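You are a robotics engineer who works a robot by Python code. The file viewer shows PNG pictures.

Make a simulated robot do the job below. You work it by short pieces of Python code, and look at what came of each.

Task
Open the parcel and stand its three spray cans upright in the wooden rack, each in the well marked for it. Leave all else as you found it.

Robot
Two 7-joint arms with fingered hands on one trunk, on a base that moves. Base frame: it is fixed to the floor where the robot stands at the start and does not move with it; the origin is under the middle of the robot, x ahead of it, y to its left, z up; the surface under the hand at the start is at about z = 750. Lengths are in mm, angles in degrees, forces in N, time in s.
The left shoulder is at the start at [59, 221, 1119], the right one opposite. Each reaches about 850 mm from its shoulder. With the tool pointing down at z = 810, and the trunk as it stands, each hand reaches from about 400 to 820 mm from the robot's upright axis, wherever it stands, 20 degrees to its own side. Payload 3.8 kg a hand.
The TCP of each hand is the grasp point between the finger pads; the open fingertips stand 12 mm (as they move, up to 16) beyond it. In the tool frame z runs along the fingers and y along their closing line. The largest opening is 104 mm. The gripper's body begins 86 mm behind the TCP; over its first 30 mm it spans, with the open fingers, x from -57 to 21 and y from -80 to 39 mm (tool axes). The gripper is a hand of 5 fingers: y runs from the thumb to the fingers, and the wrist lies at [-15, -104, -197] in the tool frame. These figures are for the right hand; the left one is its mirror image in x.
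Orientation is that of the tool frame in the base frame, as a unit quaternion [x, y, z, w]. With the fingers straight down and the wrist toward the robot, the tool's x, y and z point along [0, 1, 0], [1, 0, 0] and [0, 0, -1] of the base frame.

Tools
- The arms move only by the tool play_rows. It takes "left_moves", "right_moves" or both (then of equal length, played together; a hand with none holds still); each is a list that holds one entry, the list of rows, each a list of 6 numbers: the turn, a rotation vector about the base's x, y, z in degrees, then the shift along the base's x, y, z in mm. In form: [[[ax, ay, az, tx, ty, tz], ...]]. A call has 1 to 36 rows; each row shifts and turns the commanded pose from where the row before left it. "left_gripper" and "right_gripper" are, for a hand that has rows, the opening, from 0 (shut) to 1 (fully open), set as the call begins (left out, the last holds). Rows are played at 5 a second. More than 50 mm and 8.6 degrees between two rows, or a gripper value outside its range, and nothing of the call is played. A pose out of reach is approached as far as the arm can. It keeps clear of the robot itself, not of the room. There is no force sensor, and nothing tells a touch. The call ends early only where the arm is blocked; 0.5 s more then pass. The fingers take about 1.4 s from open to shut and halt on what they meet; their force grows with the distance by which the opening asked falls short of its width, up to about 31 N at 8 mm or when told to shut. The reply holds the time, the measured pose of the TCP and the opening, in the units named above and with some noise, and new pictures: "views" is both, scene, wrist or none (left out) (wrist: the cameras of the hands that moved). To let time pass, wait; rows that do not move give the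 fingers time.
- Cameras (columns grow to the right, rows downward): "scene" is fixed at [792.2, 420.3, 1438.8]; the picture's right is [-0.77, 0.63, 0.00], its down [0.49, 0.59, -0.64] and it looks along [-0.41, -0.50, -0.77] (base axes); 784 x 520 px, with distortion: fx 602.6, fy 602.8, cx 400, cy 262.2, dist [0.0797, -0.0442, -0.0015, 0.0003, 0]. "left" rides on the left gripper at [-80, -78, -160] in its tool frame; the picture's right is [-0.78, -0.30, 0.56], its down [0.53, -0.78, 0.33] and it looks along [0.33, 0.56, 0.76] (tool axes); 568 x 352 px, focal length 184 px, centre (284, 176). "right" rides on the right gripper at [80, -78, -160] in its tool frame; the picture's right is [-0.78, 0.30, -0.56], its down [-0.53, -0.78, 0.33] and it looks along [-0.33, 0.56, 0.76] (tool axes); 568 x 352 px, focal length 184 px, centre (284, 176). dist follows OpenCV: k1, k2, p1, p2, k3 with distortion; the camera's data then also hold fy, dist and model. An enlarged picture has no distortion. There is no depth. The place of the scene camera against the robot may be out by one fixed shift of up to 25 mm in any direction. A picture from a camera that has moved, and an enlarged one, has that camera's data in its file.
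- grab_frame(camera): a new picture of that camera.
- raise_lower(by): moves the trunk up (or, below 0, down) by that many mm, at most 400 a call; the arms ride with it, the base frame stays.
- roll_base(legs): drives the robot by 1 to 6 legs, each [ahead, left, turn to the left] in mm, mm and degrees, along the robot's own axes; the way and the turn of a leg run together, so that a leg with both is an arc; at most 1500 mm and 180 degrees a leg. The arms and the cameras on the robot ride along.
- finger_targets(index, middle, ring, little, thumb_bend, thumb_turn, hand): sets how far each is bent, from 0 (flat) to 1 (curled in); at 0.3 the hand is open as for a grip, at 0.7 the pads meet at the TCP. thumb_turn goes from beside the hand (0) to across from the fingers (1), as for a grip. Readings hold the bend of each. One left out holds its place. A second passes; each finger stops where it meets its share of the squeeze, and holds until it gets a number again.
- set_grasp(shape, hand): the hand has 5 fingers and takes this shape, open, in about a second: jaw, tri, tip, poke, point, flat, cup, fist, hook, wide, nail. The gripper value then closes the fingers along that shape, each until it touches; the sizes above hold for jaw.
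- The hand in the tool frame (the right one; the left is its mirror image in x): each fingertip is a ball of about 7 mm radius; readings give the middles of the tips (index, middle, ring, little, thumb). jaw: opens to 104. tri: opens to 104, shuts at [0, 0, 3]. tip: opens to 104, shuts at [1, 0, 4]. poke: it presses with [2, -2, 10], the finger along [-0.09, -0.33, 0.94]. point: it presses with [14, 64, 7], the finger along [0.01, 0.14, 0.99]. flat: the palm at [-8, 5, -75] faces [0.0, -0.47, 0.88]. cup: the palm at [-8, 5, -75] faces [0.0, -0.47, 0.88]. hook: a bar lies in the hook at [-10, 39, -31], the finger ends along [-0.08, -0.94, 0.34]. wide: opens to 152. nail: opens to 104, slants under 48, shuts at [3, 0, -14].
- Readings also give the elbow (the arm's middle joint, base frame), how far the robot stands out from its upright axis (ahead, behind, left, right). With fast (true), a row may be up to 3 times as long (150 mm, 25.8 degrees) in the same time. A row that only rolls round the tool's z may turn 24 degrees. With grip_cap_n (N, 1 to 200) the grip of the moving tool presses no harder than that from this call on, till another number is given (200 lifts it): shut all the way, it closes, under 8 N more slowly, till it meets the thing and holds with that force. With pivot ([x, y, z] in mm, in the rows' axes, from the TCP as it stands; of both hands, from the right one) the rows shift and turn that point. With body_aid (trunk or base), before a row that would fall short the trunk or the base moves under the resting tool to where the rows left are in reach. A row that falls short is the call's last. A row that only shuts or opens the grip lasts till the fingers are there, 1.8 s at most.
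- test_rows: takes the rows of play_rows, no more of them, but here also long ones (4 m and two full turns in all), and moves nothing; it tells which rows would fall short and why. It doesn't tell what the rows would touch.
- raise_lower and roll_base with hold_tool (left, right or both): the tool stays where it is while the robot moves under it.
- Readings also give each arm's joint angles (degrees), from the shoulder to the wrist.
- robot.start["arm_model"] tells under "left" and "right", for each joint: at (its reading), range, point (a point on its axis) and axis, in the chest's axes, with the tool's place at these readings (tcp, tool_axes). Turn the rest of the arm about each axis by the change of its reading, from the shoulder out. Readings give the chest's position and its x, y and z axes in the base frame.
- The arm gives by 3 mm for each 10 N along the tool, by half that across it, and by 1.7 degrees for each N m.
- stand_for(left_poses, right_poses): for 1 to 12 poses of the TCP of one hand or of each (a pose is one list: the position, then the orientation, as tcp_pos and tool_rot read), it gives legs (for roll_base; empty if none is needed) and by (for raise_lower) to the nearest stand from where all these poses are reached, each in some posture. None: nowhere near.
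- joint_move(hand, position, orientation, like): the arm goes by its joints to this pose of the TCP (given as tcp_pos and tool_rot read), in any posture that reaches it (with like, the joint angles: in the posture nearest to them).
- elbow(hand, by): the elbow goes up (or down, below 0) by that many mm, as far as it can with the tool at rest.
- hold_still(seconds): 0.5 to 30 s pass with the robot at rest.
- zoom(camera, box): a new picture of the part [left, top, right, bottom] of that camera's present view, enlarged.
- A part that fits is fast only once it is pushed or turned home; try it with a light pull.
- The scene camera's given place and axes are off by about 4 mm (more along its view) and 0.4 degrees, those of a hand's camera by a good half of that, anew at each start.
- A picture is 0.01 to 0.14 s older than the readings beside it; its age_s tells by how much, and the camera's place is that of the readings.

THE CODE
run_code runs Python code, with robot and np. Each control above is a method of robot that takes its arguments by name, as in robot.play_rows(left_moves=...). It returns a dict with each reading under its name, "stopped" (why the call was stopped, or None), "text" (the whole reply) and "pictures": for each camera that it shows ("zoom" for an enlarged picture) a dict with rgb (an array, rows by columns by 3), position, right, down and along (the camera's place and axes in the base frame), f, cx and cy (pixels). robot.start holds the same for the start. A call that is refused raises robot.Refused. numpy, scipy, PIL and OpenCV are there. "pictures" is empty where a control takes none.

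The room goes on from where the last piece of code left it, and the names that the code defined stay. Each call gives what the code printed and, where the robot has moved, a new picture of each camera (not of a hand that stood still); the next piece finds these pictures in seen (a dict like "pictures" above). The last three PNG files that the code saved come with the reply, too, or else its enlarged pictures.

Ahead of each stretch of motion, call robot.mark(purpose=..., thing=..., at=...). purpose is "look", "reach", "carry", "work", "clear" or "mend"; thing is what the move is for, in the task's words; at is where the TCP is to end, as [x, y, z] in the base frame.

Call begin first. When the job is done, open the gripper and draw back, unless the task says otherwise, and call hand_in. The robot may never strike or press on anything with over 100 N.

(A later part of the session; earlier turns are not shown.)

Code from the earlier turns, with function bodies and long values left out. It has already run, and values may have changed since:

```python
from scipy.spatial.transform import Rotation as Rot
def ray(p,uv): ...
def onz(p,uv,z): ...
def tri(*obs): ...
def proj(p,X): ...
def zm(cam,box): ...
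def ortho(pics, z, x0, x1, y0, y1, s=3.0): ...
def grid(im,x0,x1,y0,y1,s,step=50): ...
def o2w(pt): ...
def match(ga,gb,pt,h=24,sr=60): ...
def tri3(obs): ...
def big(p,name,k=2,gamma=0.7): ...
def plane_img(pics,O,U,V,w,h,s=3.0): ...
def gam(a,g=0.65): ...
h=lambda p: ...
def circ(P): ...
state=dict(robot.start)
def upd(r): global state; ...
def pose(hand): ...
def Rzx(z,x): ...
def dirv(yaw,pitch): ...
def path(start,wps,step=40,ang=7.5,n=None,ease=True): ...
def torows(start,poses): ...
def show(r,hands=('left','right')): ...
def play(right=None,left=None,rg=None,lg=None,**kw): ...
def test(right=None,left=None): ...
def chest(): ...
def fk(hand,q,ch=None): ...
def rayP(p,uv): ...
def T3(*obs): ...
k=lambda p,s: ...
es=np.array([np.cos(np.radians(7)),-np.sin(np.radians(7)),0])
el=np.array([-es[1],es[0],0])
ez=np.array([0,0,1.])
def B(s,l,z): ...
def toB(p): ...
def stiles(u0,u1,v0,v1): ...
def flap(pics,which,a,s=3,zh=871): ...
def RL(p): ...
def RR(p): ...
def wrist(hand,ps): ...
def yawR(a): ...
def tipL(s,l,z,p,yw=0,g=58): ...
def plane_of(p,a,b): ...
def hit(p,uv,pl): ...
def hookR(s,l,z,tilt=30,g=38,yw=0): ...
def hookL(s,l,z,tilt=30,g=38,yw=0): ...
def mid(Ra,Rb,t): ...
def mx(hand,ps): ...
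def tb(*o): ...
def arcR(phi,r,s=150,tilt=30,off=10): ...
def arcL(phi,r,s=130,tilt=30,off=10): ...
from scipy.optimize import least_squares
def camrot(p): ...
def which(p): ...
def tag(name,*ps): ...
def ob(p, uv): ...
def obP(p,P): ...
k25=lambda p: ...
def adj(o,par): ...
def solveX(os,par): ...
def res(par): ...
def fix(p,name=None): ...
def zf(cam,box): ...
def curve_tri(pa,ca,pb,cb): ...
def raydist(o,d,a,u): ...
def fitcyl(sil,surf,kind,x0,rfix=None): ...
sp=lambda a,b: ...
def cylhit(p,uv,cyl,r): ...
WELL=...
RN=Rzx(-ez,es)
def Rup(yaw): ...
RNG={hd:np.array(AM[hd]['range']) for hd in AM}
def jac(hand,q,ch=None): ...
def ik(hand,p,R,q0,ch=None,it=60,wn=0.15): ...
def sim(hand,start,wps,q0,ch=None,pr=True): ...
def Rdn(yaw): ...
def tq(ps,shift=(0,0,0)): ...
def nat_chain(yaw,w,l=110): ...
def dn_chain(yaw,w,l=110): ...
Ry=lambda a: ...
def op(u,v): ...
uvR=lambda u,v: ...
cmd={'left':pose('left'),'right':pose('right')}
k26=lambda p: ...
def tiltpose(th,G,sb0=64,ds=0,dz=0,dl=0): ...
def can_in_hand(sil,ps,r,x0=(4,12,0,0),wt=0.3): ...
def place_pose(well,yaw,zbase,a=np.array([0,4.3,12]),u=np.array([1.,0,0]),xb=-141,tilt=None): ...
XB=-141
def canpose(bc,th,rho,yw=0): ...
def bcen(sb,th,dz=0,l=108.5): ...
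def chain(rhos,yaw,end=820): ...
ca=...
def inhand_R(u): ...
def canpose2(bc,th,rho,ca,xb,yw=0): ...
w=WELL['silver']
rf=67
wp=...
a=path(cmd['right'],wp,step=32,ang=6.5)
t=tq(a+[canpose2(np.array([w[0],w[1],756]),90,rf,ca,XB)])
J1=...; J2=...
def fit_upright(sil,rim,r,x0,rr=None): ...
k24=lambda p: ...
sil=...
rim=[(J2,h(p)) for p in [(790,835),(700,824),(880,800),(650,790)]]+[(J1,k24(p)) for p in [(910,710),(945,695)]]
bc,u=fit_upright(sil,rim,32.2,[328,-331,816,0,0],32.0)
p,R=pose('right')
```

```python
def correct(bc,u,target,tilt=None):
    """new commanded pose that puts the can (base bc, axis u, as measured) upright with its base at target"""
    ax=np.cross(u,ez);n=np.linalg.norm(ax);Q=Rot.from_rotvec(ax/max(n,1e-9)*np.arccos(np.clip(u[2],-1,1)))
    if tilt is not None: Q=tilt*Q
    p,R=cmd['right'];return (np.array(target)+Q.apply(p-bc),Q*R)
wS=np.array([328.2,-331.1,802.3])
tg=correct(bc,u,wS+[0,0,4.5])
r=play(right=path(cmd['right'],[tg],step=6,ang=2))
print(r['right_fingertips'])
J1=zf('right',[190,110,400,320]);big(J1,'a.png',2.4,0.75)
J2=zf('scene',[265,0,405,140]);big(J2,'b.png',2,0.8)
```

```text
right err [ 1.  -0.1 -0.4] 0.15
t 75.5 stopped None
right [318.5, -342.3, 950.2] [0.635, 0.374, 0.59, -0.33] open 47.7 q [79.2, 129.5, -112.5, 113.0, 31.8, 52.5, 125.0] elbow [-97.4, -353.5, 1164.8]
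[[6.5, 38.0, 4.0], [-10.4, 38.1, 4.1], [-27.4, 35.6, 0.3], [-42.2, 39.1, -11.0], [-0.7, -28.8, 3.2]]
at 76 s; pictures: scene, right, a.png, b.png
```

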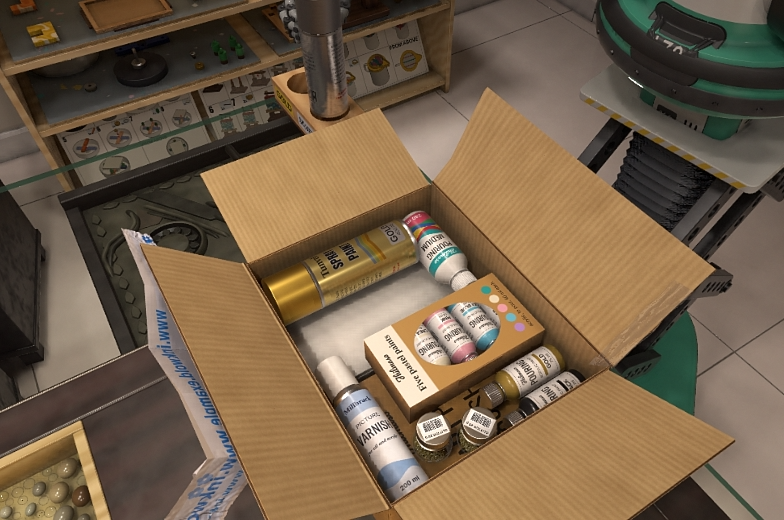

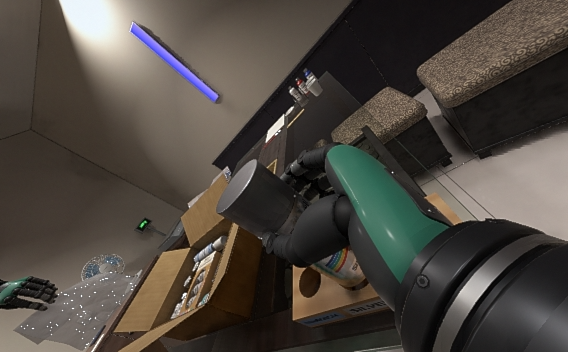

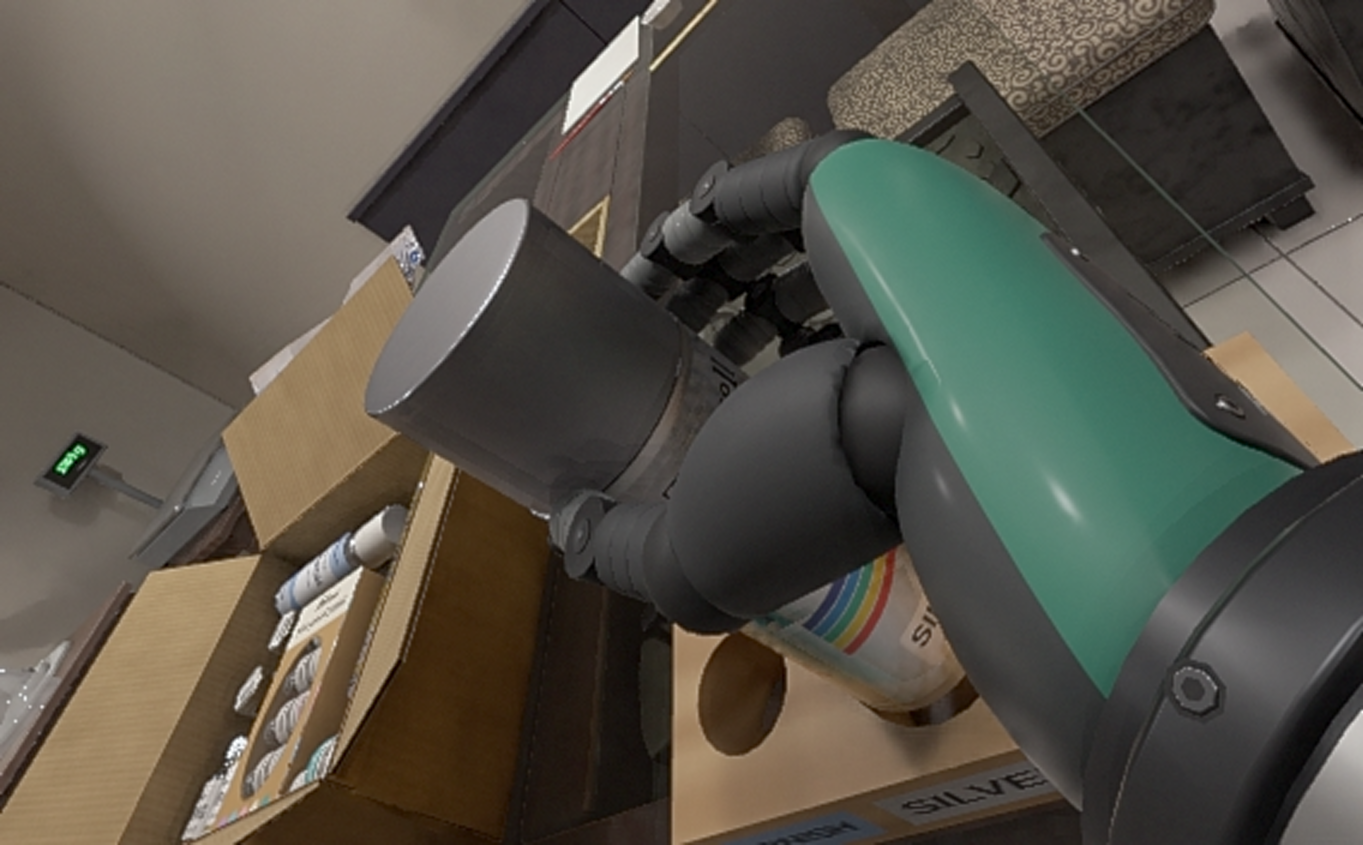

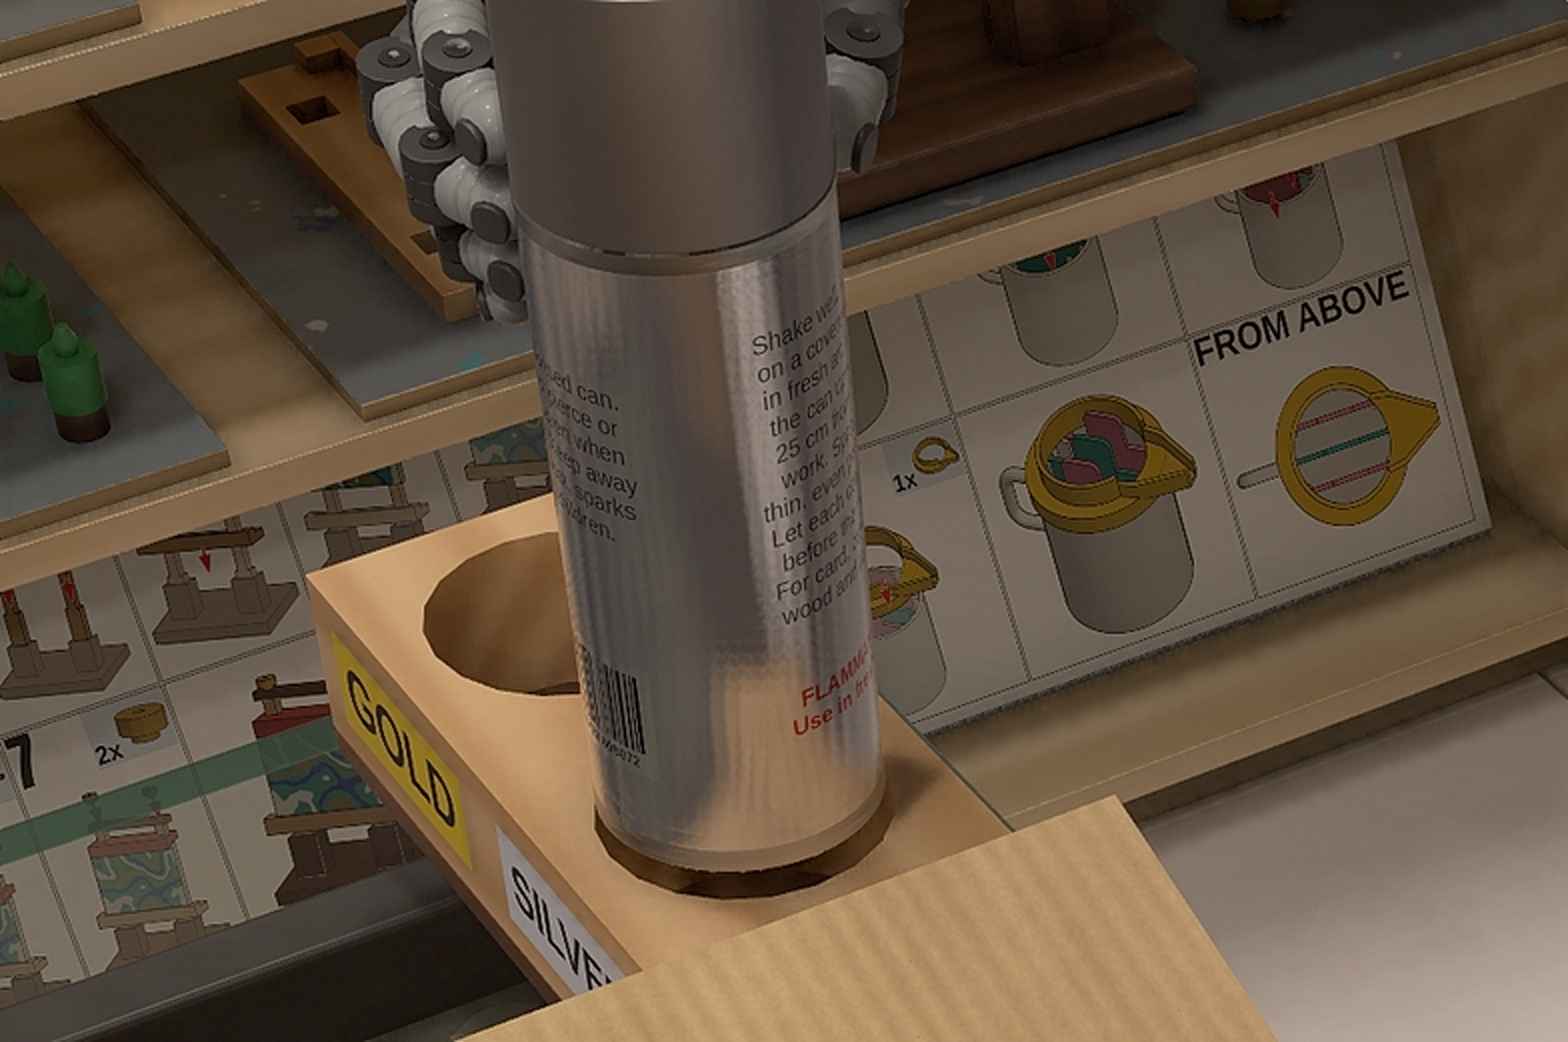

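```python
def shiftcam(q,d):
    q=dict(q);q['position']=q['position']+np.array([d[0],d[1],0]);return q
def well_center(q,uvs,r,c0):
    P=np.array([onz(q,uv,802.3)[:2] for uv in uvs])
    s=least_squares(lambda c:list(np.linalg.norm(P-c,axis=1)-r)+list(0.05*(c-c0[:2])),c0[:2]);return s.x
cH=well_center(J1,[k24(p) for p in [(862,708),(895,725),(935,726),(962,713),(977,697)]],33.8,wS);print('well by hand cam',cH)
print('varnish well by hand cam',circ([onz(J1,k24(p),802.3) for p in [(697,705),(735,755),(786,685),(708,740),(772,725),(715,650)]]))
J1s=shiftcam(J1,wS[:2]-cH)
sil=[(J2,h(p)) for p in [(489,30),(529,300),(556,500),(593,780),(824,20),(845,290),(862,520),(882,750)]]+[(J1s,k24(p)) for p in [(540,208),(680,320),(385,420),(540,512),(750,632),(870,698)]]
rim=[(J2,h(p)) for p in [(740,873),(660,863),(840,847),(612,830),(878,812)]]+[(J1s,k24(p)) for p in [(905,712),(940,699),(963,678)]]
bc,u=fit_upright(sil,rim,32.2,[328,-331,806,0,0],32.2)
```

```text
well by hand cam [ 326.3 -330.3]
varnish well by hand cam (array([ 336.6, -251.4]), np.float64(46.01513764490778))
base [ 329.8 -330.7  808.2] tilt x,y deg [-0.6 -0.9] res [ 0.1 -0.5 -0.5 -0.2  0.5  0.4  0.1  0.4 -0.3 -0.6 -1.2 -0.8 -1.1 -2.1 -0.1 -0.2  0.7 -1.   0.9  0.1 -0.3 -0.5]
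at 76 s; pictures: none, as the robot has not moved
```

```python
p,R=cmd['right'];d=np.array([-1.4,-0.3,0])
r=play(right=[(p+d+[0,0,-z],R) for z in (2,5,8.5,12,15)])
print(r['right_fingertips'])
J1=zf('right',[190,110,400,320]);big(J1,'a.png',2.4,0.75)
J2=zf('scene',[265,0,405,140]);big(J2,'b.png',2,0.8)
```

```text
right err [ 1.6  0.  -0.2] 0.16
t 76.8 stopped None
right [317.7, -342.5, 935.4] [0.636, 0.374, 0.589, -0.33] open 47.7 q [80.1, 127.6, -115.3, 111.2, 32.5, 53.4, 122.9] elbow [-92.8, -359.4, 1161.0]
[[6.5, 38.0, 4.0], [-10.4, 38.1, 4.1], [-27.4, 35.6, 0.3], [-42.2, 39.1, -11.0], [-0.7, -28.8, 3.2]]
at 77 s; pictures: scene, right, a.png, b.png
```

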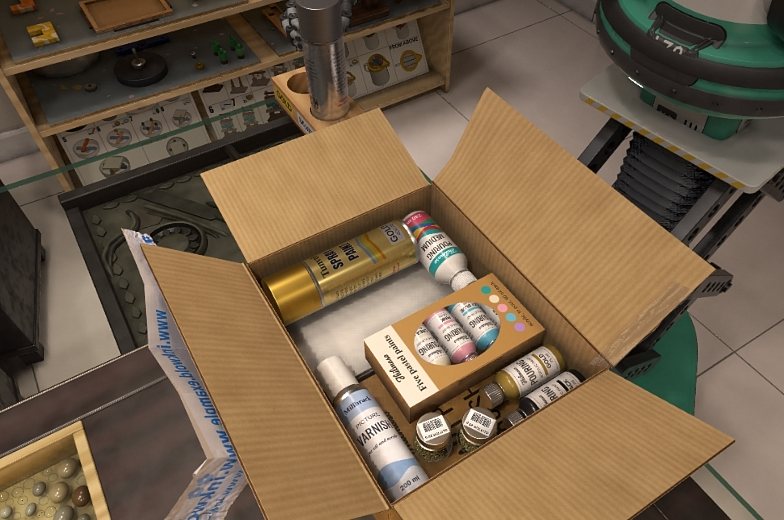

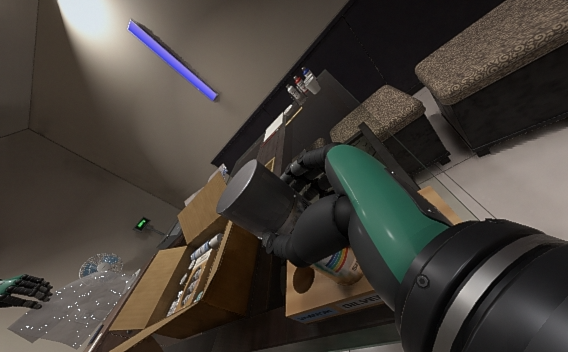

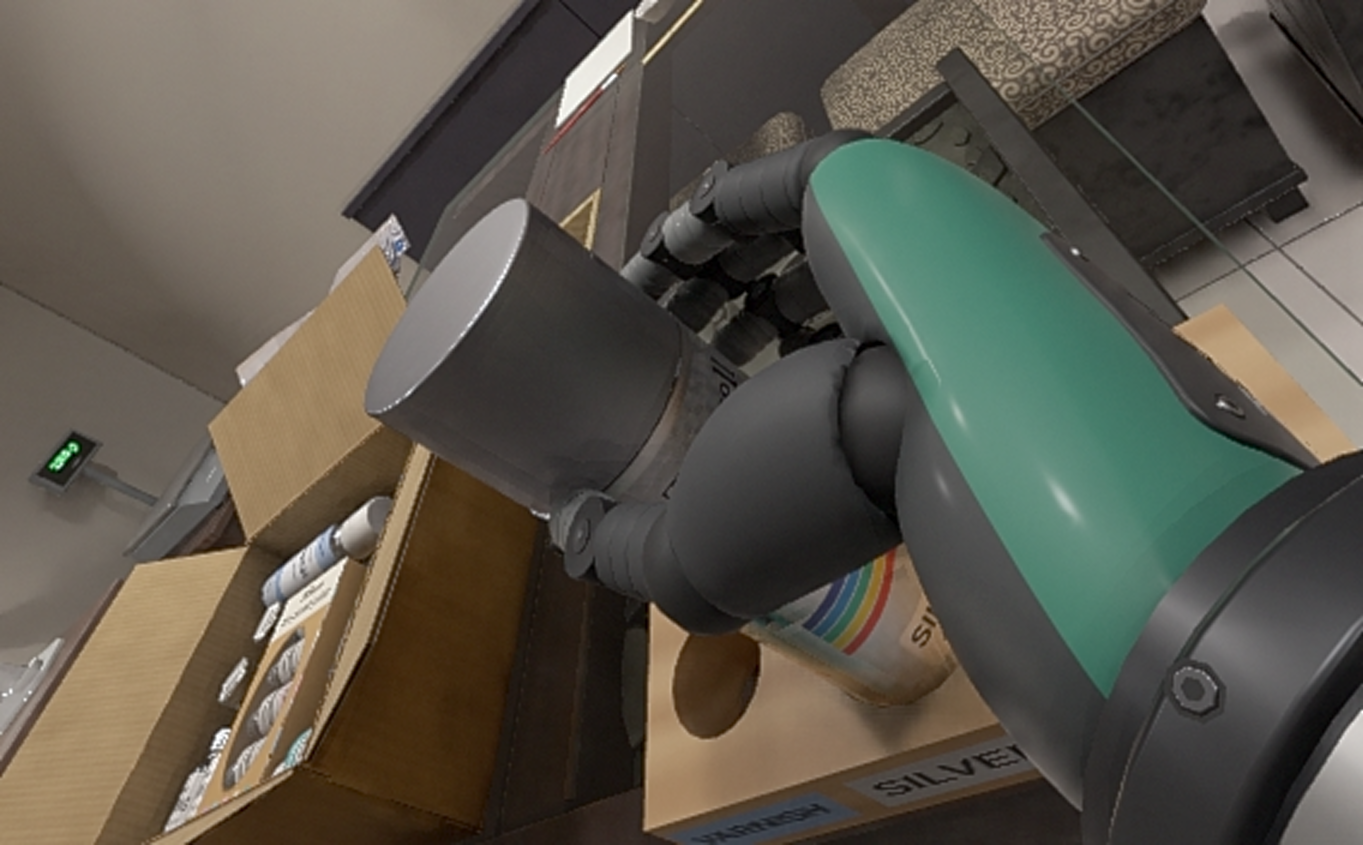

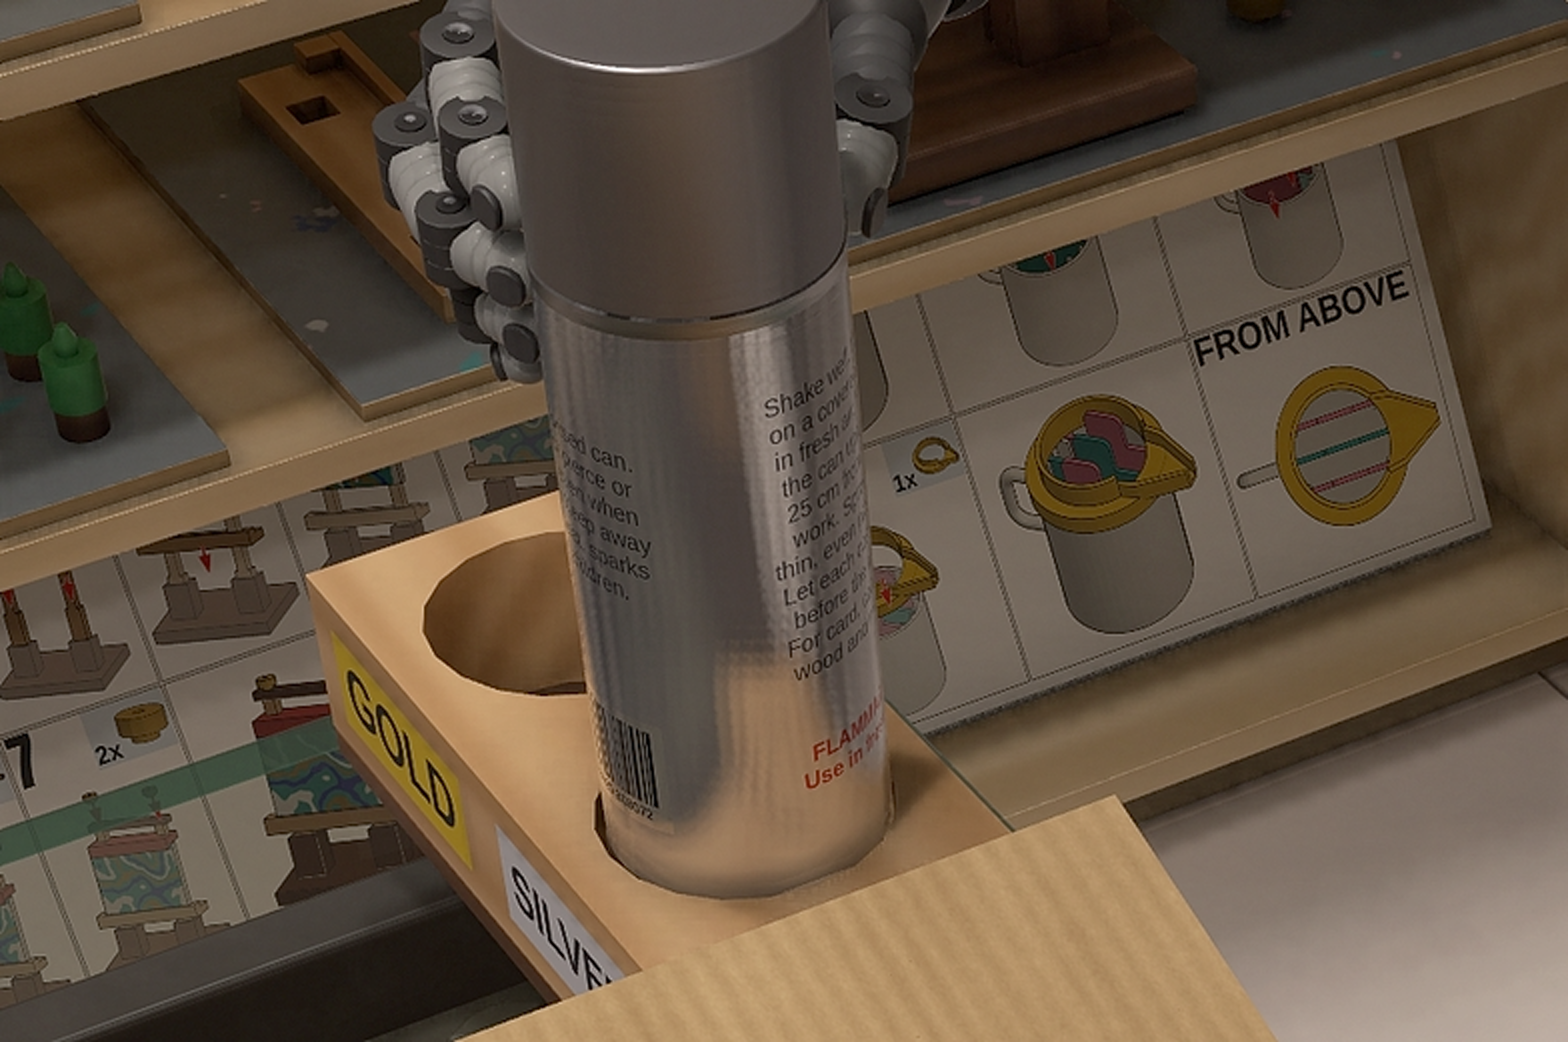

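```python
p,R=cmd['right'];d=np.array([0.2,-0.4,0])
r=play(right=[(p+d+[0,0,-z],R) for z in (6,15,24,31,35,37)])
print(r['right_fingertips'])
J1=zf('right',[190,110,400,320]);big(J1,'a.png',2.4,0.75)
J2=zf('scene',[265,0,405,140]);big(J2,'b.png',2,0.8)
```

```text
right err [2.5 1.  3.1] 0.34
t 78.5 stopped None
right [318.8, -341.9, 901.7] [0.633, 0.376, 0.591, -0.329] open 47.7 q [83.2, 122.8, -122.4, 107.0, 35.1, 55.6, 117.3] elbow [-77.3, -369.6, 1140.2]
[[6.7, 38.1, 4.5], [-10.4, 38.1, 3.8], [-27.2, 36.0, 0.2], [-42.2, 39.1, -11.0], [0.0, -28.4, 2.8]]
at 79 s; pictures: scene, right, a.png, b.png
```

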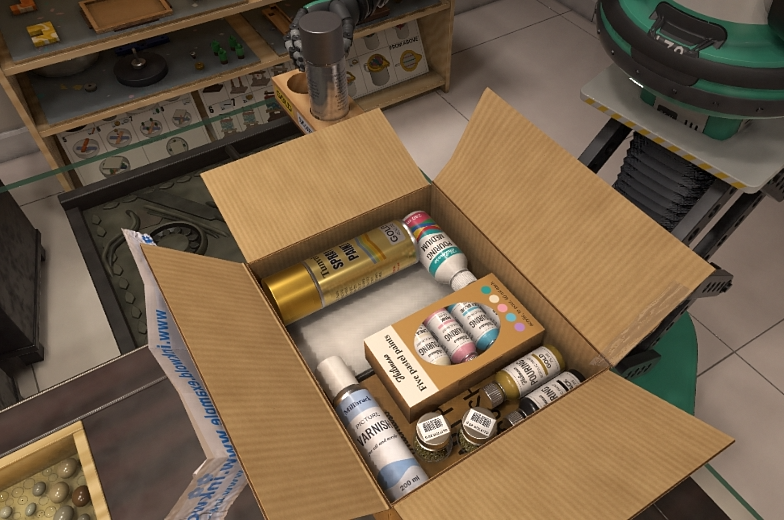

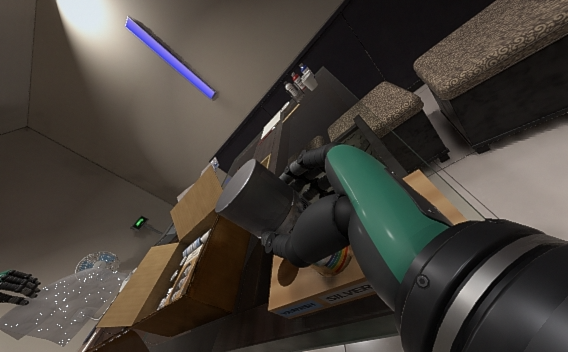

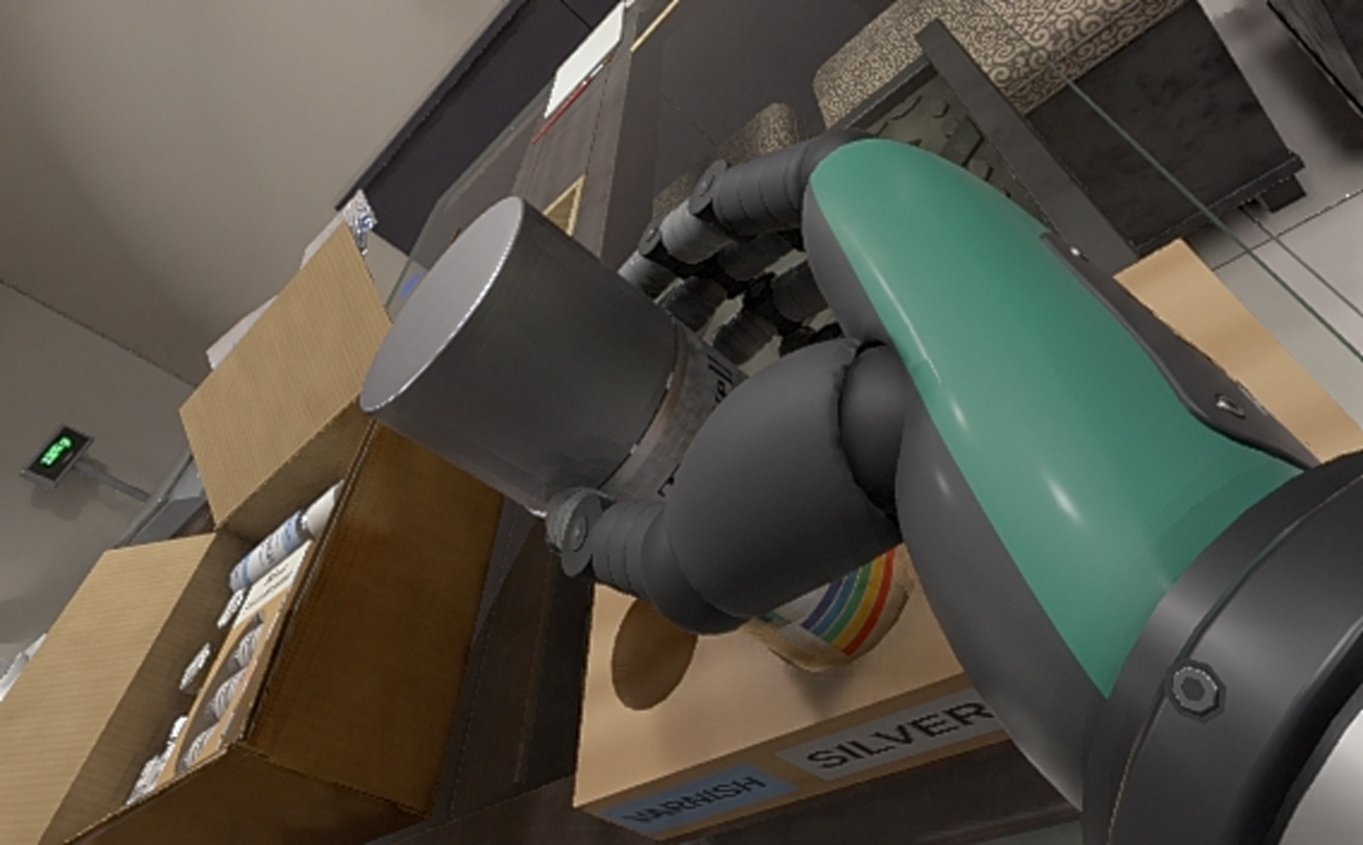

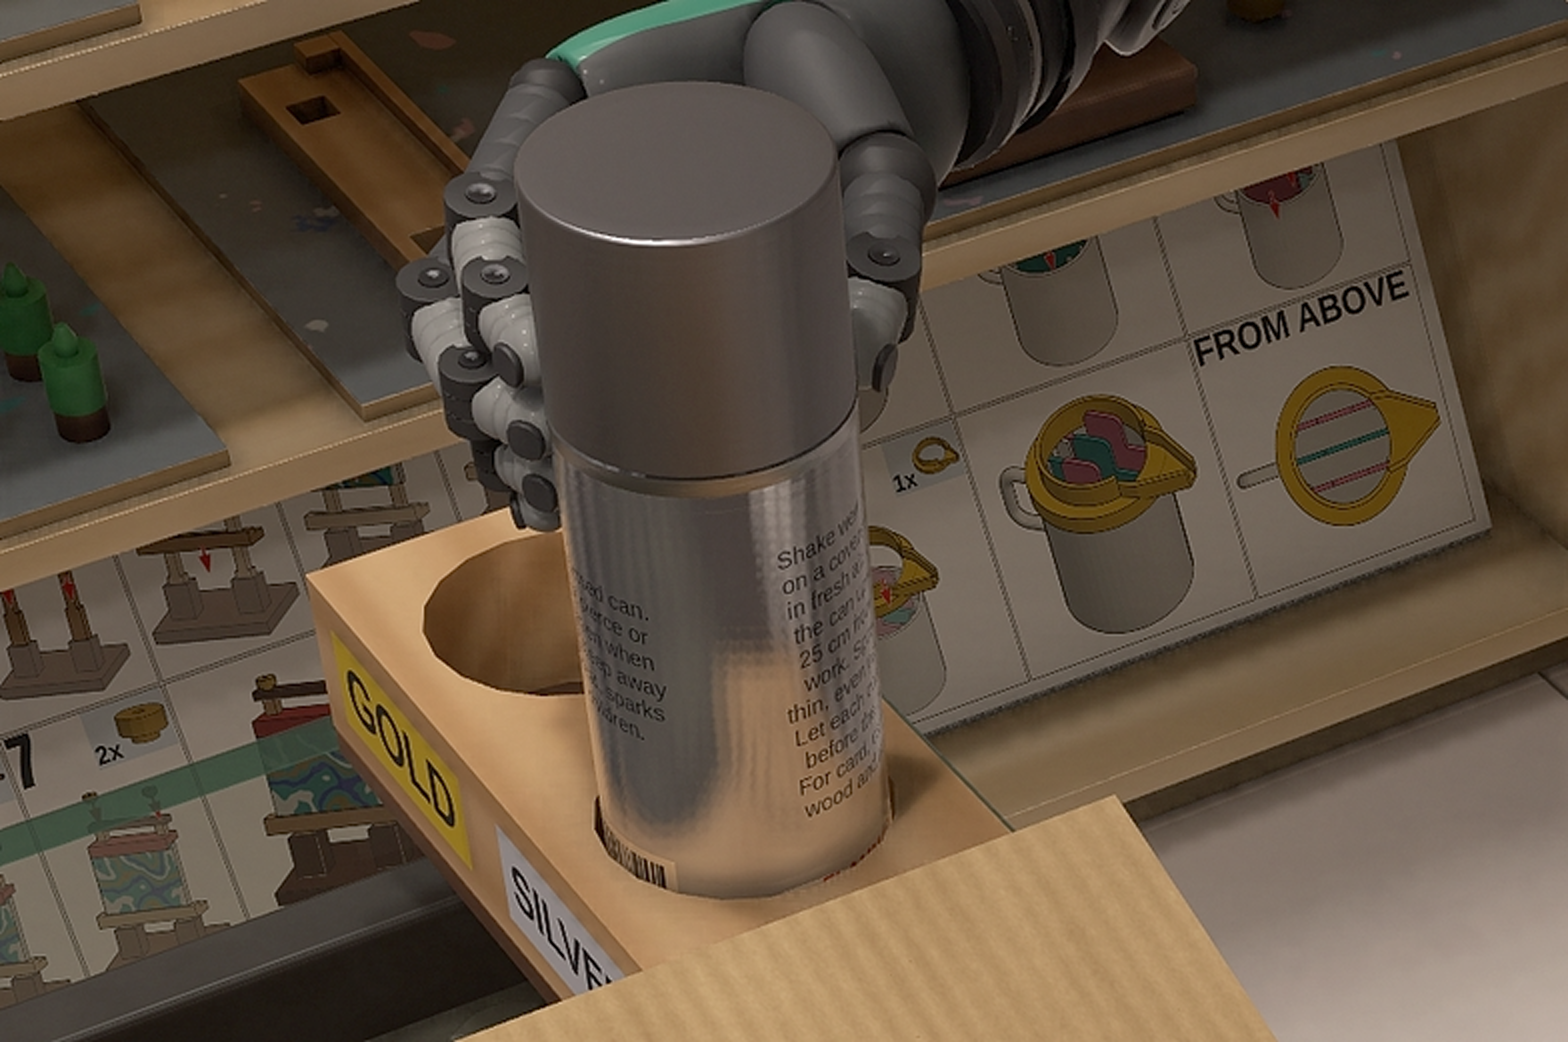

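```python
M1=zf('scene',[250,195,490,375]);big(M1,'a.png',2,0.85)
p,R=cmd['right'];zt_=R.apply([0,0,1]);zt_[2]=0;zt_/=np.linalg.norm(zt_)
RNt=Rot.from_rotvec(-es*np.radians(3))*RN
def back_to_box(p,R,goal,zt_):
    Rg=goal[1]
    return [(p-zt_*14+[0,0,45],R),(p-zt_*8+[0,0,125],mid(R,Rg,0.04)),(np.array([420,-280,1062.]),mid(R,Rg,0.2)),(np.array([520,-160,1050.]),mid(R,Rg,0.5)),(np.array([552,-50,985.]),mid(R,Rg,0.82)),goal]
hov=(B(180,64,885),RN)
a=[(p+[0,0,2],R),(p+[0,0,3],R)]
a+=path(a[-1],back_to_box(a[-1][0],R,hov,zt_),step=42,ang=7.5)
print(len(a),mx('right',a),tq(a+[(B(180,64,855),RN),(B(180,140,855),RN),(B(180,82,870),RN),(B(180,82,818),RN)]))
```

```text
22 (np.float64(6.9), np.float64(47.6)) row 19, 20, 21, 22, 23, 24, 25, 26 (row 19: joint 1, 2 at its end (1 is at
at 79 s; pictures: scene, a.png
```

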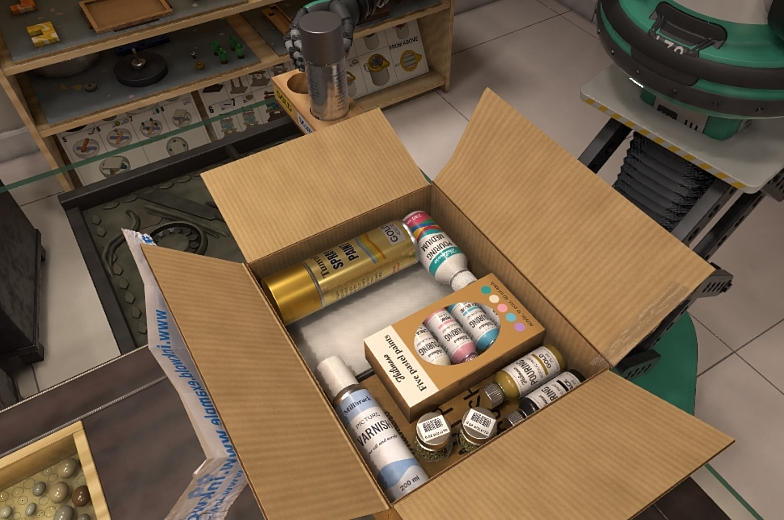

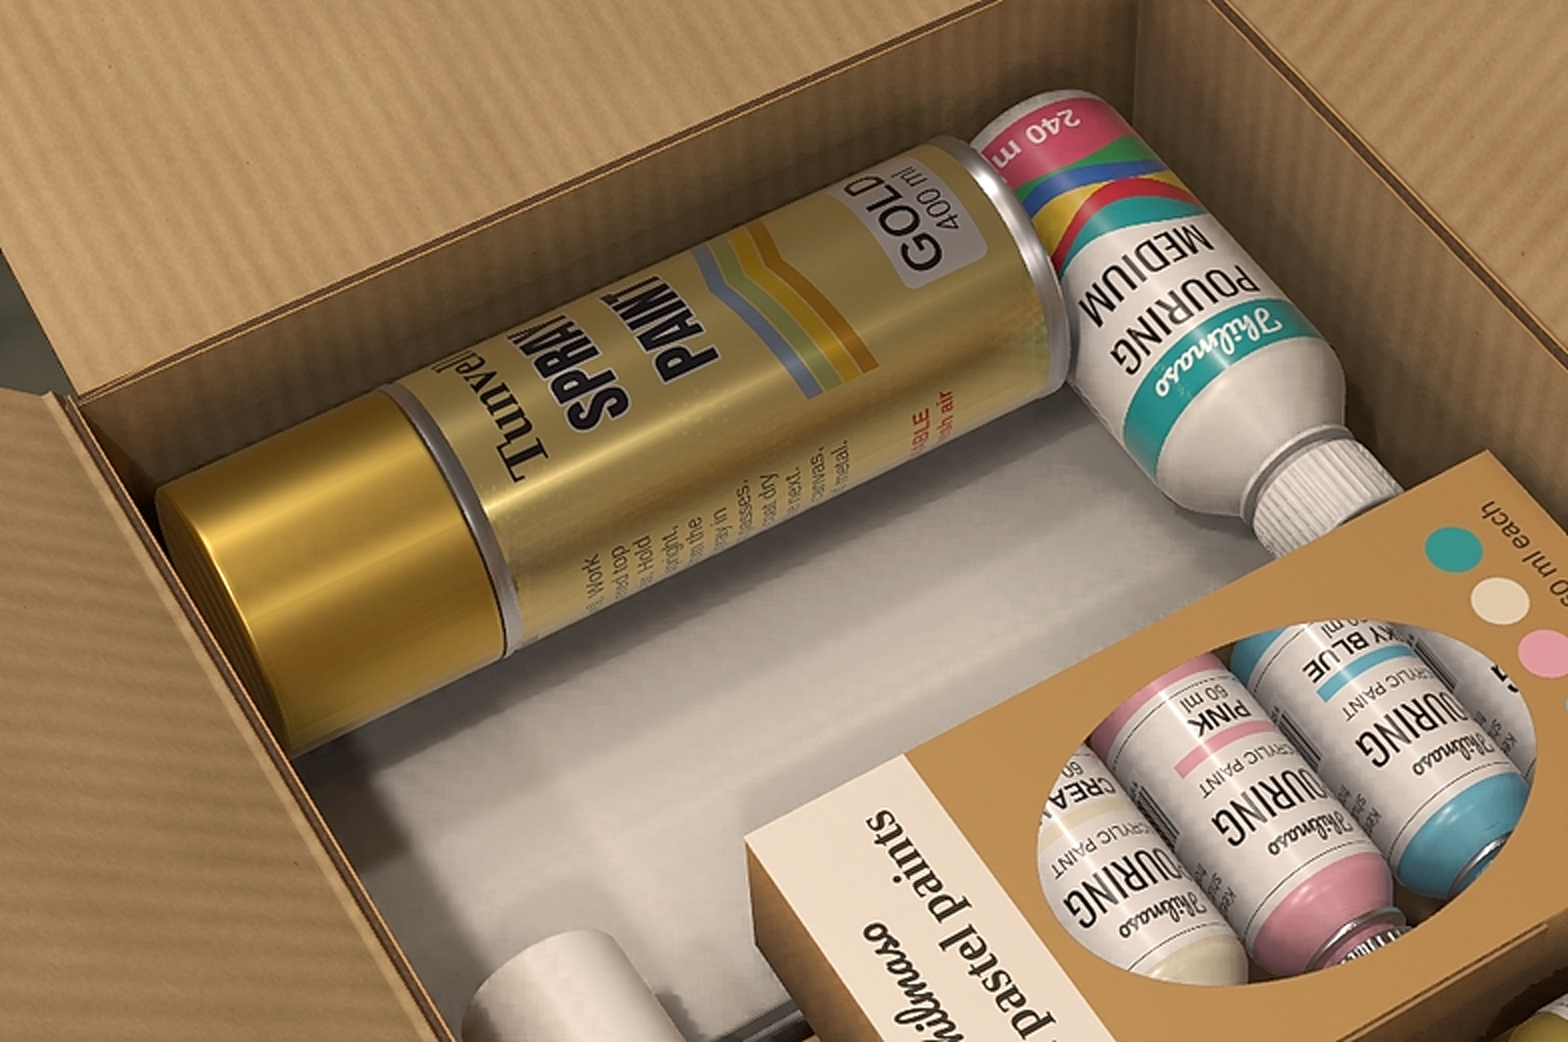

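```python
goldc=fitcyl([(M1,h(p)) for p in [(200,470),(400,380),(915,147),(310,745),(520,648),(1040,400)]],[],'s',[37,818,0,32],32.2)
up=[(p+[0,0,2],R),(p+[0,0,3],R)]
up+=path(up[-1],[(p-zt_*12+[0,0,45],R),(p-zt_*5+[5,0,125],R)],step=42)
q=np.array(state['right_joint angles'])
for P_,R_ in up: q,e,_=ik('right',P_,R_,q,it=20,wn=0.0)
qa=q;print(qa)
qb,e,ps=ik('right',B(180,64,930),RN,[108,5,-112,65,92,-108,155],wn=0.0);print(qb,e)
for t in np.linspace(0,1,9):
    P_,R_,ps=fk('right',qa+(qb-qa)*t);print(P_.round(),R_.as_matrix()[:,2].round(2),'wrist',ps[5].round(),'elbow',ps[3].round())
```

```text
s [ 36.6 819.9] -0.8 D 64.4 res [-0.4 -0.2  0.6 -0.6  0.1  0.5  0. ]
[ 73.  136.6 -99.  117.3  31.4  51.9 135.1]
[ 115.4   10.6 -111.6   71.    93.5 -110.8  150.9] 4.919193637155949e-13
[ 319. -347. 1024.] [ 0.5  0.9 -0.1] wrist [ 129. -466. 1024.] elbow [-114. -332. 1201.]
[ 418. -370.  972.] [ 0.6  0.8 -0.1] wrist [ 212. -456.  989.] elbow [ -59. -376. 1159.]
[ 509. -361.  918.] [ 0.7  0.7 -0.1] wrist [ 300. -424.  970.] elbow [  11. -400. 1125.]
[ 583. -321.  871.] [ 0.7  0.7 -0.3] wrist [ 387. -371.  967.] elbow [  90. -402. 1105.]
[ 631. -257.  839.] [ 0.7  0.6 -0.5] wrist [ 464. -298.  982.] elbow [ 168. -382. 1099.]
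[ 650. -183.  828.] [ 0.5  0.6 -0.6] wrist [ 524. -209. 1010.] elbow [ 239. -342. 1108.]
[ 640. -110.  840.] [ 0.3  0.5 -0.8] wrist [ 560. -107. 1049.] elbow [ 295. -285. 1128.]
[605. -47. 875.] [ 0.2  0.3 -0.9] wrist [ 569.    2. 1090.] elbow [ 331. -215. 1156.]
[552.   8. 930.] [ 0.  0. -1.] wrist [ 550.  113. 1127.] elbow [ 344. -137. 1185.]
at 79 s; pictures: none, as the robot has not moved
```

```python
def jpath(hand,qa,qb,zreq,N=14,w0=None):
    ts=np.linspace(0,1,N+1)[1:]
    def qs(x): return [qa+(qb-qa)*t+np.sin(np.pi*t)*x[:7]+np.sin(2*np.pi*t)*x[7:] for t in ts]
    def f(x):
        o=list(x*0.25);prev=jac(hand,qa)[0]
        for q in qs(x):
            P_,R_,_,ps=jac(hand,q);o.append(max(0,zreq(P_)-P_[2])*1.5);o.append(np.linalg.norm(P_-prev)*0.5);prev=P_
            o+=list(np.maximum(0,RNG[hand][:,0]+10-q)*3)+list(np.maximum(0,q-RNG[hand][:,1]+10)*3)
        return o
    s=least_squares(f,np.zeros(14),diff_step=1e-2,x_scale=10);return qs(s.x)
zreq=lambda P: np.interp(P[1],[-350,-180,-80,0],[1020,1020,985,925])
Q=jpath('right',qa,qb,zreq)
wps=[fk('right',q)[:2] for q in Q]
for q,(P_,R_) in zip(Q,wps): print(q.round(),P_.round(),R_.as_matrix()[:,2].round(2))
wps[-1]=(B(180,64,930),RN)
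a=up+path(up[-1],wps+[hov],step=44,ang=7.8)
print(len(a),mx('right',a),tq(a+[(B(180,64,855),RN),(B(180,140,855),RN),(B(180,82,870),RN),(B(180,82,818),RN)]))
```

```text
[  76.  134. -101.  122.   36.   46.  134.] [ 344. -319. 1023.] [ 0.5  0.9 -0. ]
[  79.  131. -102.  127.   41.   39.  133.] [ 369. -291. 1023.] [0.5 0.8 0.1]
[  82.  128. -102.  131.   46.   30.  132.] [ 397. -263. 1024.] [0.6 0.8 0.1]
[  87.  123. -102.  133.   52.   19.  131.] [ 427. -236. 1025.] [0.6 0.8 0.1]
[  91.  118. -100.  135.   59.    5.  131.] [ 456. -208. 1023.] [0.6 0.8 0.1]
[ 97. 111. -98. 135.  66. -11. 132.] [ 482. -180. 1018.] [ 0.6  0.8 -0. ]
[102. 102. -96. 133.  73. -28. 133.] [ 500. -151. 1012.] [ 0.5  0.8 -0.2]
[106.  92. -95. 130.  79. -44. 135.] [ 511. -125. 1004.] [ 0.5  0.8 -0.3]
[110.  81. -94. 124.  84. -60. 137.] [ 517. -102.  996.] [ 0.4  0.8 -0.5]
[113.  69. -95. 116.  89. -75. 139.] [522. -81. 986.] [ 0.3  0.7 -0.7]
[115.  55. -97. 107.  91. -86. 142.] [528. -61. 972.] [ 0.1  0.6 -0.8]
[ 116.   41. -101.   96.   93.  -96.  145.] [536. -41. 955.] [ 0.1  0.4 -0.9]
[ 116.   26. -106.   84.   93. -104.  148.] [545. -19. 938.] [ 0.   0.2 -1. ]
[ 115.   11. -112.   71.   93. -111.  151.] [552.   8. 930.] [ 0.  0. -1.]
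27 (np.float64(7.8), np.float64(43.8)) ok
at 79 s; pictures: scene
```

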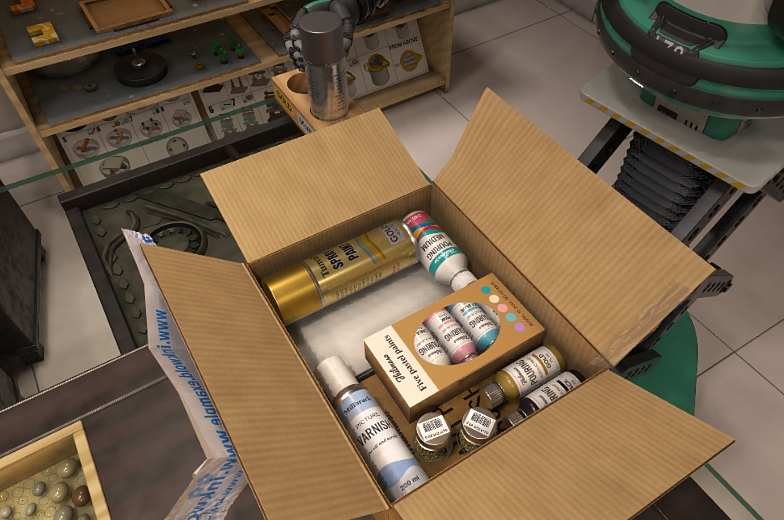

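```python
up=[(p+[0,0,2],R),(p+[0,0,3],R),(p+[0,0,3]-zt_*2,R)]
up+=path(up[-1],[(p-zt_*12+[0,0,50],R),(p-zt_*2+[8,0,150],R)],step=42)
q=np.array(state['right_joint angles'])
for P_,R_ in up: q,e,_=ik('right',P_,R_,q,it=20,wn=0.0)
qa=q
zreq=lambda P: np.interp(P[1],[-350,-200,-90,0],[1058,1058,1000,925])
Q=jpath('right',qa,qb,zreq)
wps=[fk('right',q)[:2] for q in Q];wps[-1]=(B(180,66,930),RN);hov=(B(180,67,880),RN)
a=up+path(up[-1],wps+[hov],step=44,ang=7.8)
HP=np.array([[x,y,z] for x in(-58,24) for y in(-70,0,70) for z in(-129,-80,-30,8)]+[[-15+dx,-104+dy,-197+dz] for dx,dy,dz in[(-55,0,0),(0,-55,0),(0,55,0),(0,0,-55),(-50,25,40)]]+[[80,-78,-160]])
def clear_of(ps,c,top,rad):
    m=1e9
    for P_,R_ in ps:
        X=P_+R_.apply(HP);d=np.maximum(np.linalg.norm(X[:,:2]-c[:2],axis=1)-rad,0);m=min(m,np.hypot(d,np.maximum(X[:,2]-top,0)).min())
    return round(m,1)
t=tq(a+[(B(180,64,855),RN),(B(180,140,855),RN),(B(180,82,870),RN),(B(180,82,818),RN)])
print(len(a),mx('right',a),t,clear_of(a[len(up)-1:],wS,958,50))
if t=='ok':
    robot.mark(purpose='clear',thing='silver spray can',at=[float(v) for v in up[-1][0]])
    r=play(right=a[:len(up)],rg=0.76)
    robot.mark(purpose='reach',thing='gold spray can',at=[float(v) for v in B(180,67,856)])
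    r=play(right=a[len(up):])
    print(r['right_fingertips'])
```

```text
30 (np.float64(7.6), np.float64(43.1)) ok 29.1
right err [-1.1  0.9  1.7] 0.26
t 80.5 stopped None
right [322.2, -343.7, 1050.3] [0.636, 0.374, 0.588, -0.331] open 81.1 q [71.0, 139.3, -93.8, 119.5, 32.0, 51.1, 138.7] elbow [-119.0, -326.8, 1211.7]
right err [-0.   2.5  1.2] 0.23
t 85.5 stopped None
right [552.8, 13.1, 881.2] [0.998, -0.061, -0.002, 0.0] open 81.1 q [110.0, 9.5, -111.8, 69.8, 90.2, -108.2, 152.7] elbow [351.6, -132.4, 1155.0]
[[6.7, 46.7, 3.3], [-11.5, 46.4, 4.5], [-26.7, 48.3, -0.3], [-43.3, 49.4, -15.0], [1.3, -46.9, 3.1]]
at 85 s; pictures: scene, right
```

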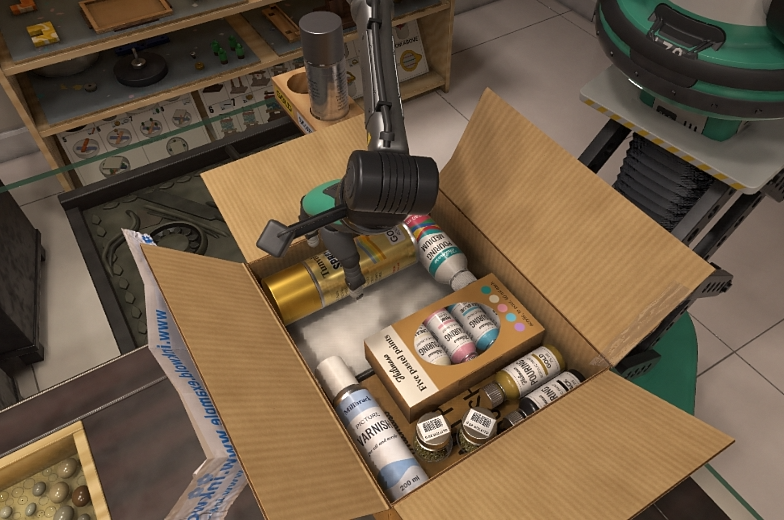

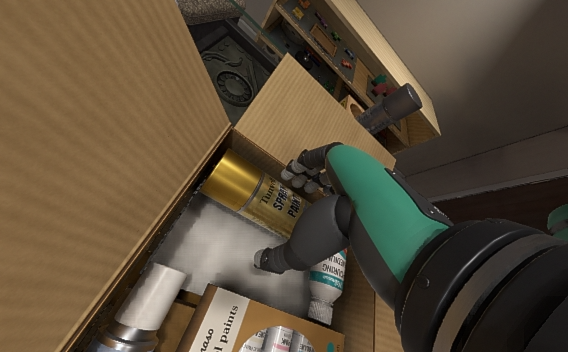

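```python
def rollpose(al,al0=65,lc0=36.8,rr=36.8,s=180):
    lc=lc0+39*np.radians(al-al0);t=np.radians(al);return (B(s,lc-rr*np.cos(t)+46.5,818.6+rr*np.sin(t)+3.8),RN)
a=[(B(180,67.3,868),RN),(B(180,67.5,860),RN),rollpose(65)]+[rollpose(al) for al in (70,78,87,96,105,114,122,127,129)]
e=a[-1][0]
a+=[(e+[0,0,8]+el*3,RN),(B(181,130,868),RN),(B(182,105,872),RN),(B(184,86,872),RN),(B(185,80,868),RN)]
print([toB(x[0]).round(1) for x in a],tq(a))
robot.mark(purpose='work',thing='gold spray can',at=[float(v) for v in e])
r=play(right=a)
N1=zf('right',[160,110,370,310]);big(N1,'a.png',2.4,0.75)
```

```text
[array([180. ,  67.3, 868. ]), array([180. ,  67.5, 860. ]), array([180. ,  67.7, 855.8]), array([180. ,  74.1, 857. ]), array([180. ,  84.5, 858.4]), array([180. ,  96.3, 859.1]), array([180. , 108.2, 859. ]), array([180. , 120.1, 857.9]), array([180. , 131.6, 856. ]), array([180. , 141.6, 853.6]), array([180. , 147.6, 851.8]), array([180., 150., 851.]), array([180., 153., 859.]), array([181., 130., 868.]), array([182., 105., 872.]), array([184.,  86., 872.]), array([185.,  80., 868.])] ok
right err [-0.4 -1.7  0.1] 0.11
t 89.4 stopped None
right [559.0, 21.2, 868.1] [0.998, -0.061, 0.001, 0.0] open 80.2 q [107.3, 7.1, -110.5, 66.0, 87.9, -108.3, 152.2] elbow [351.6, -119.4, 1140.4]
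at 89 s; pictures: scene, right, a.png
```

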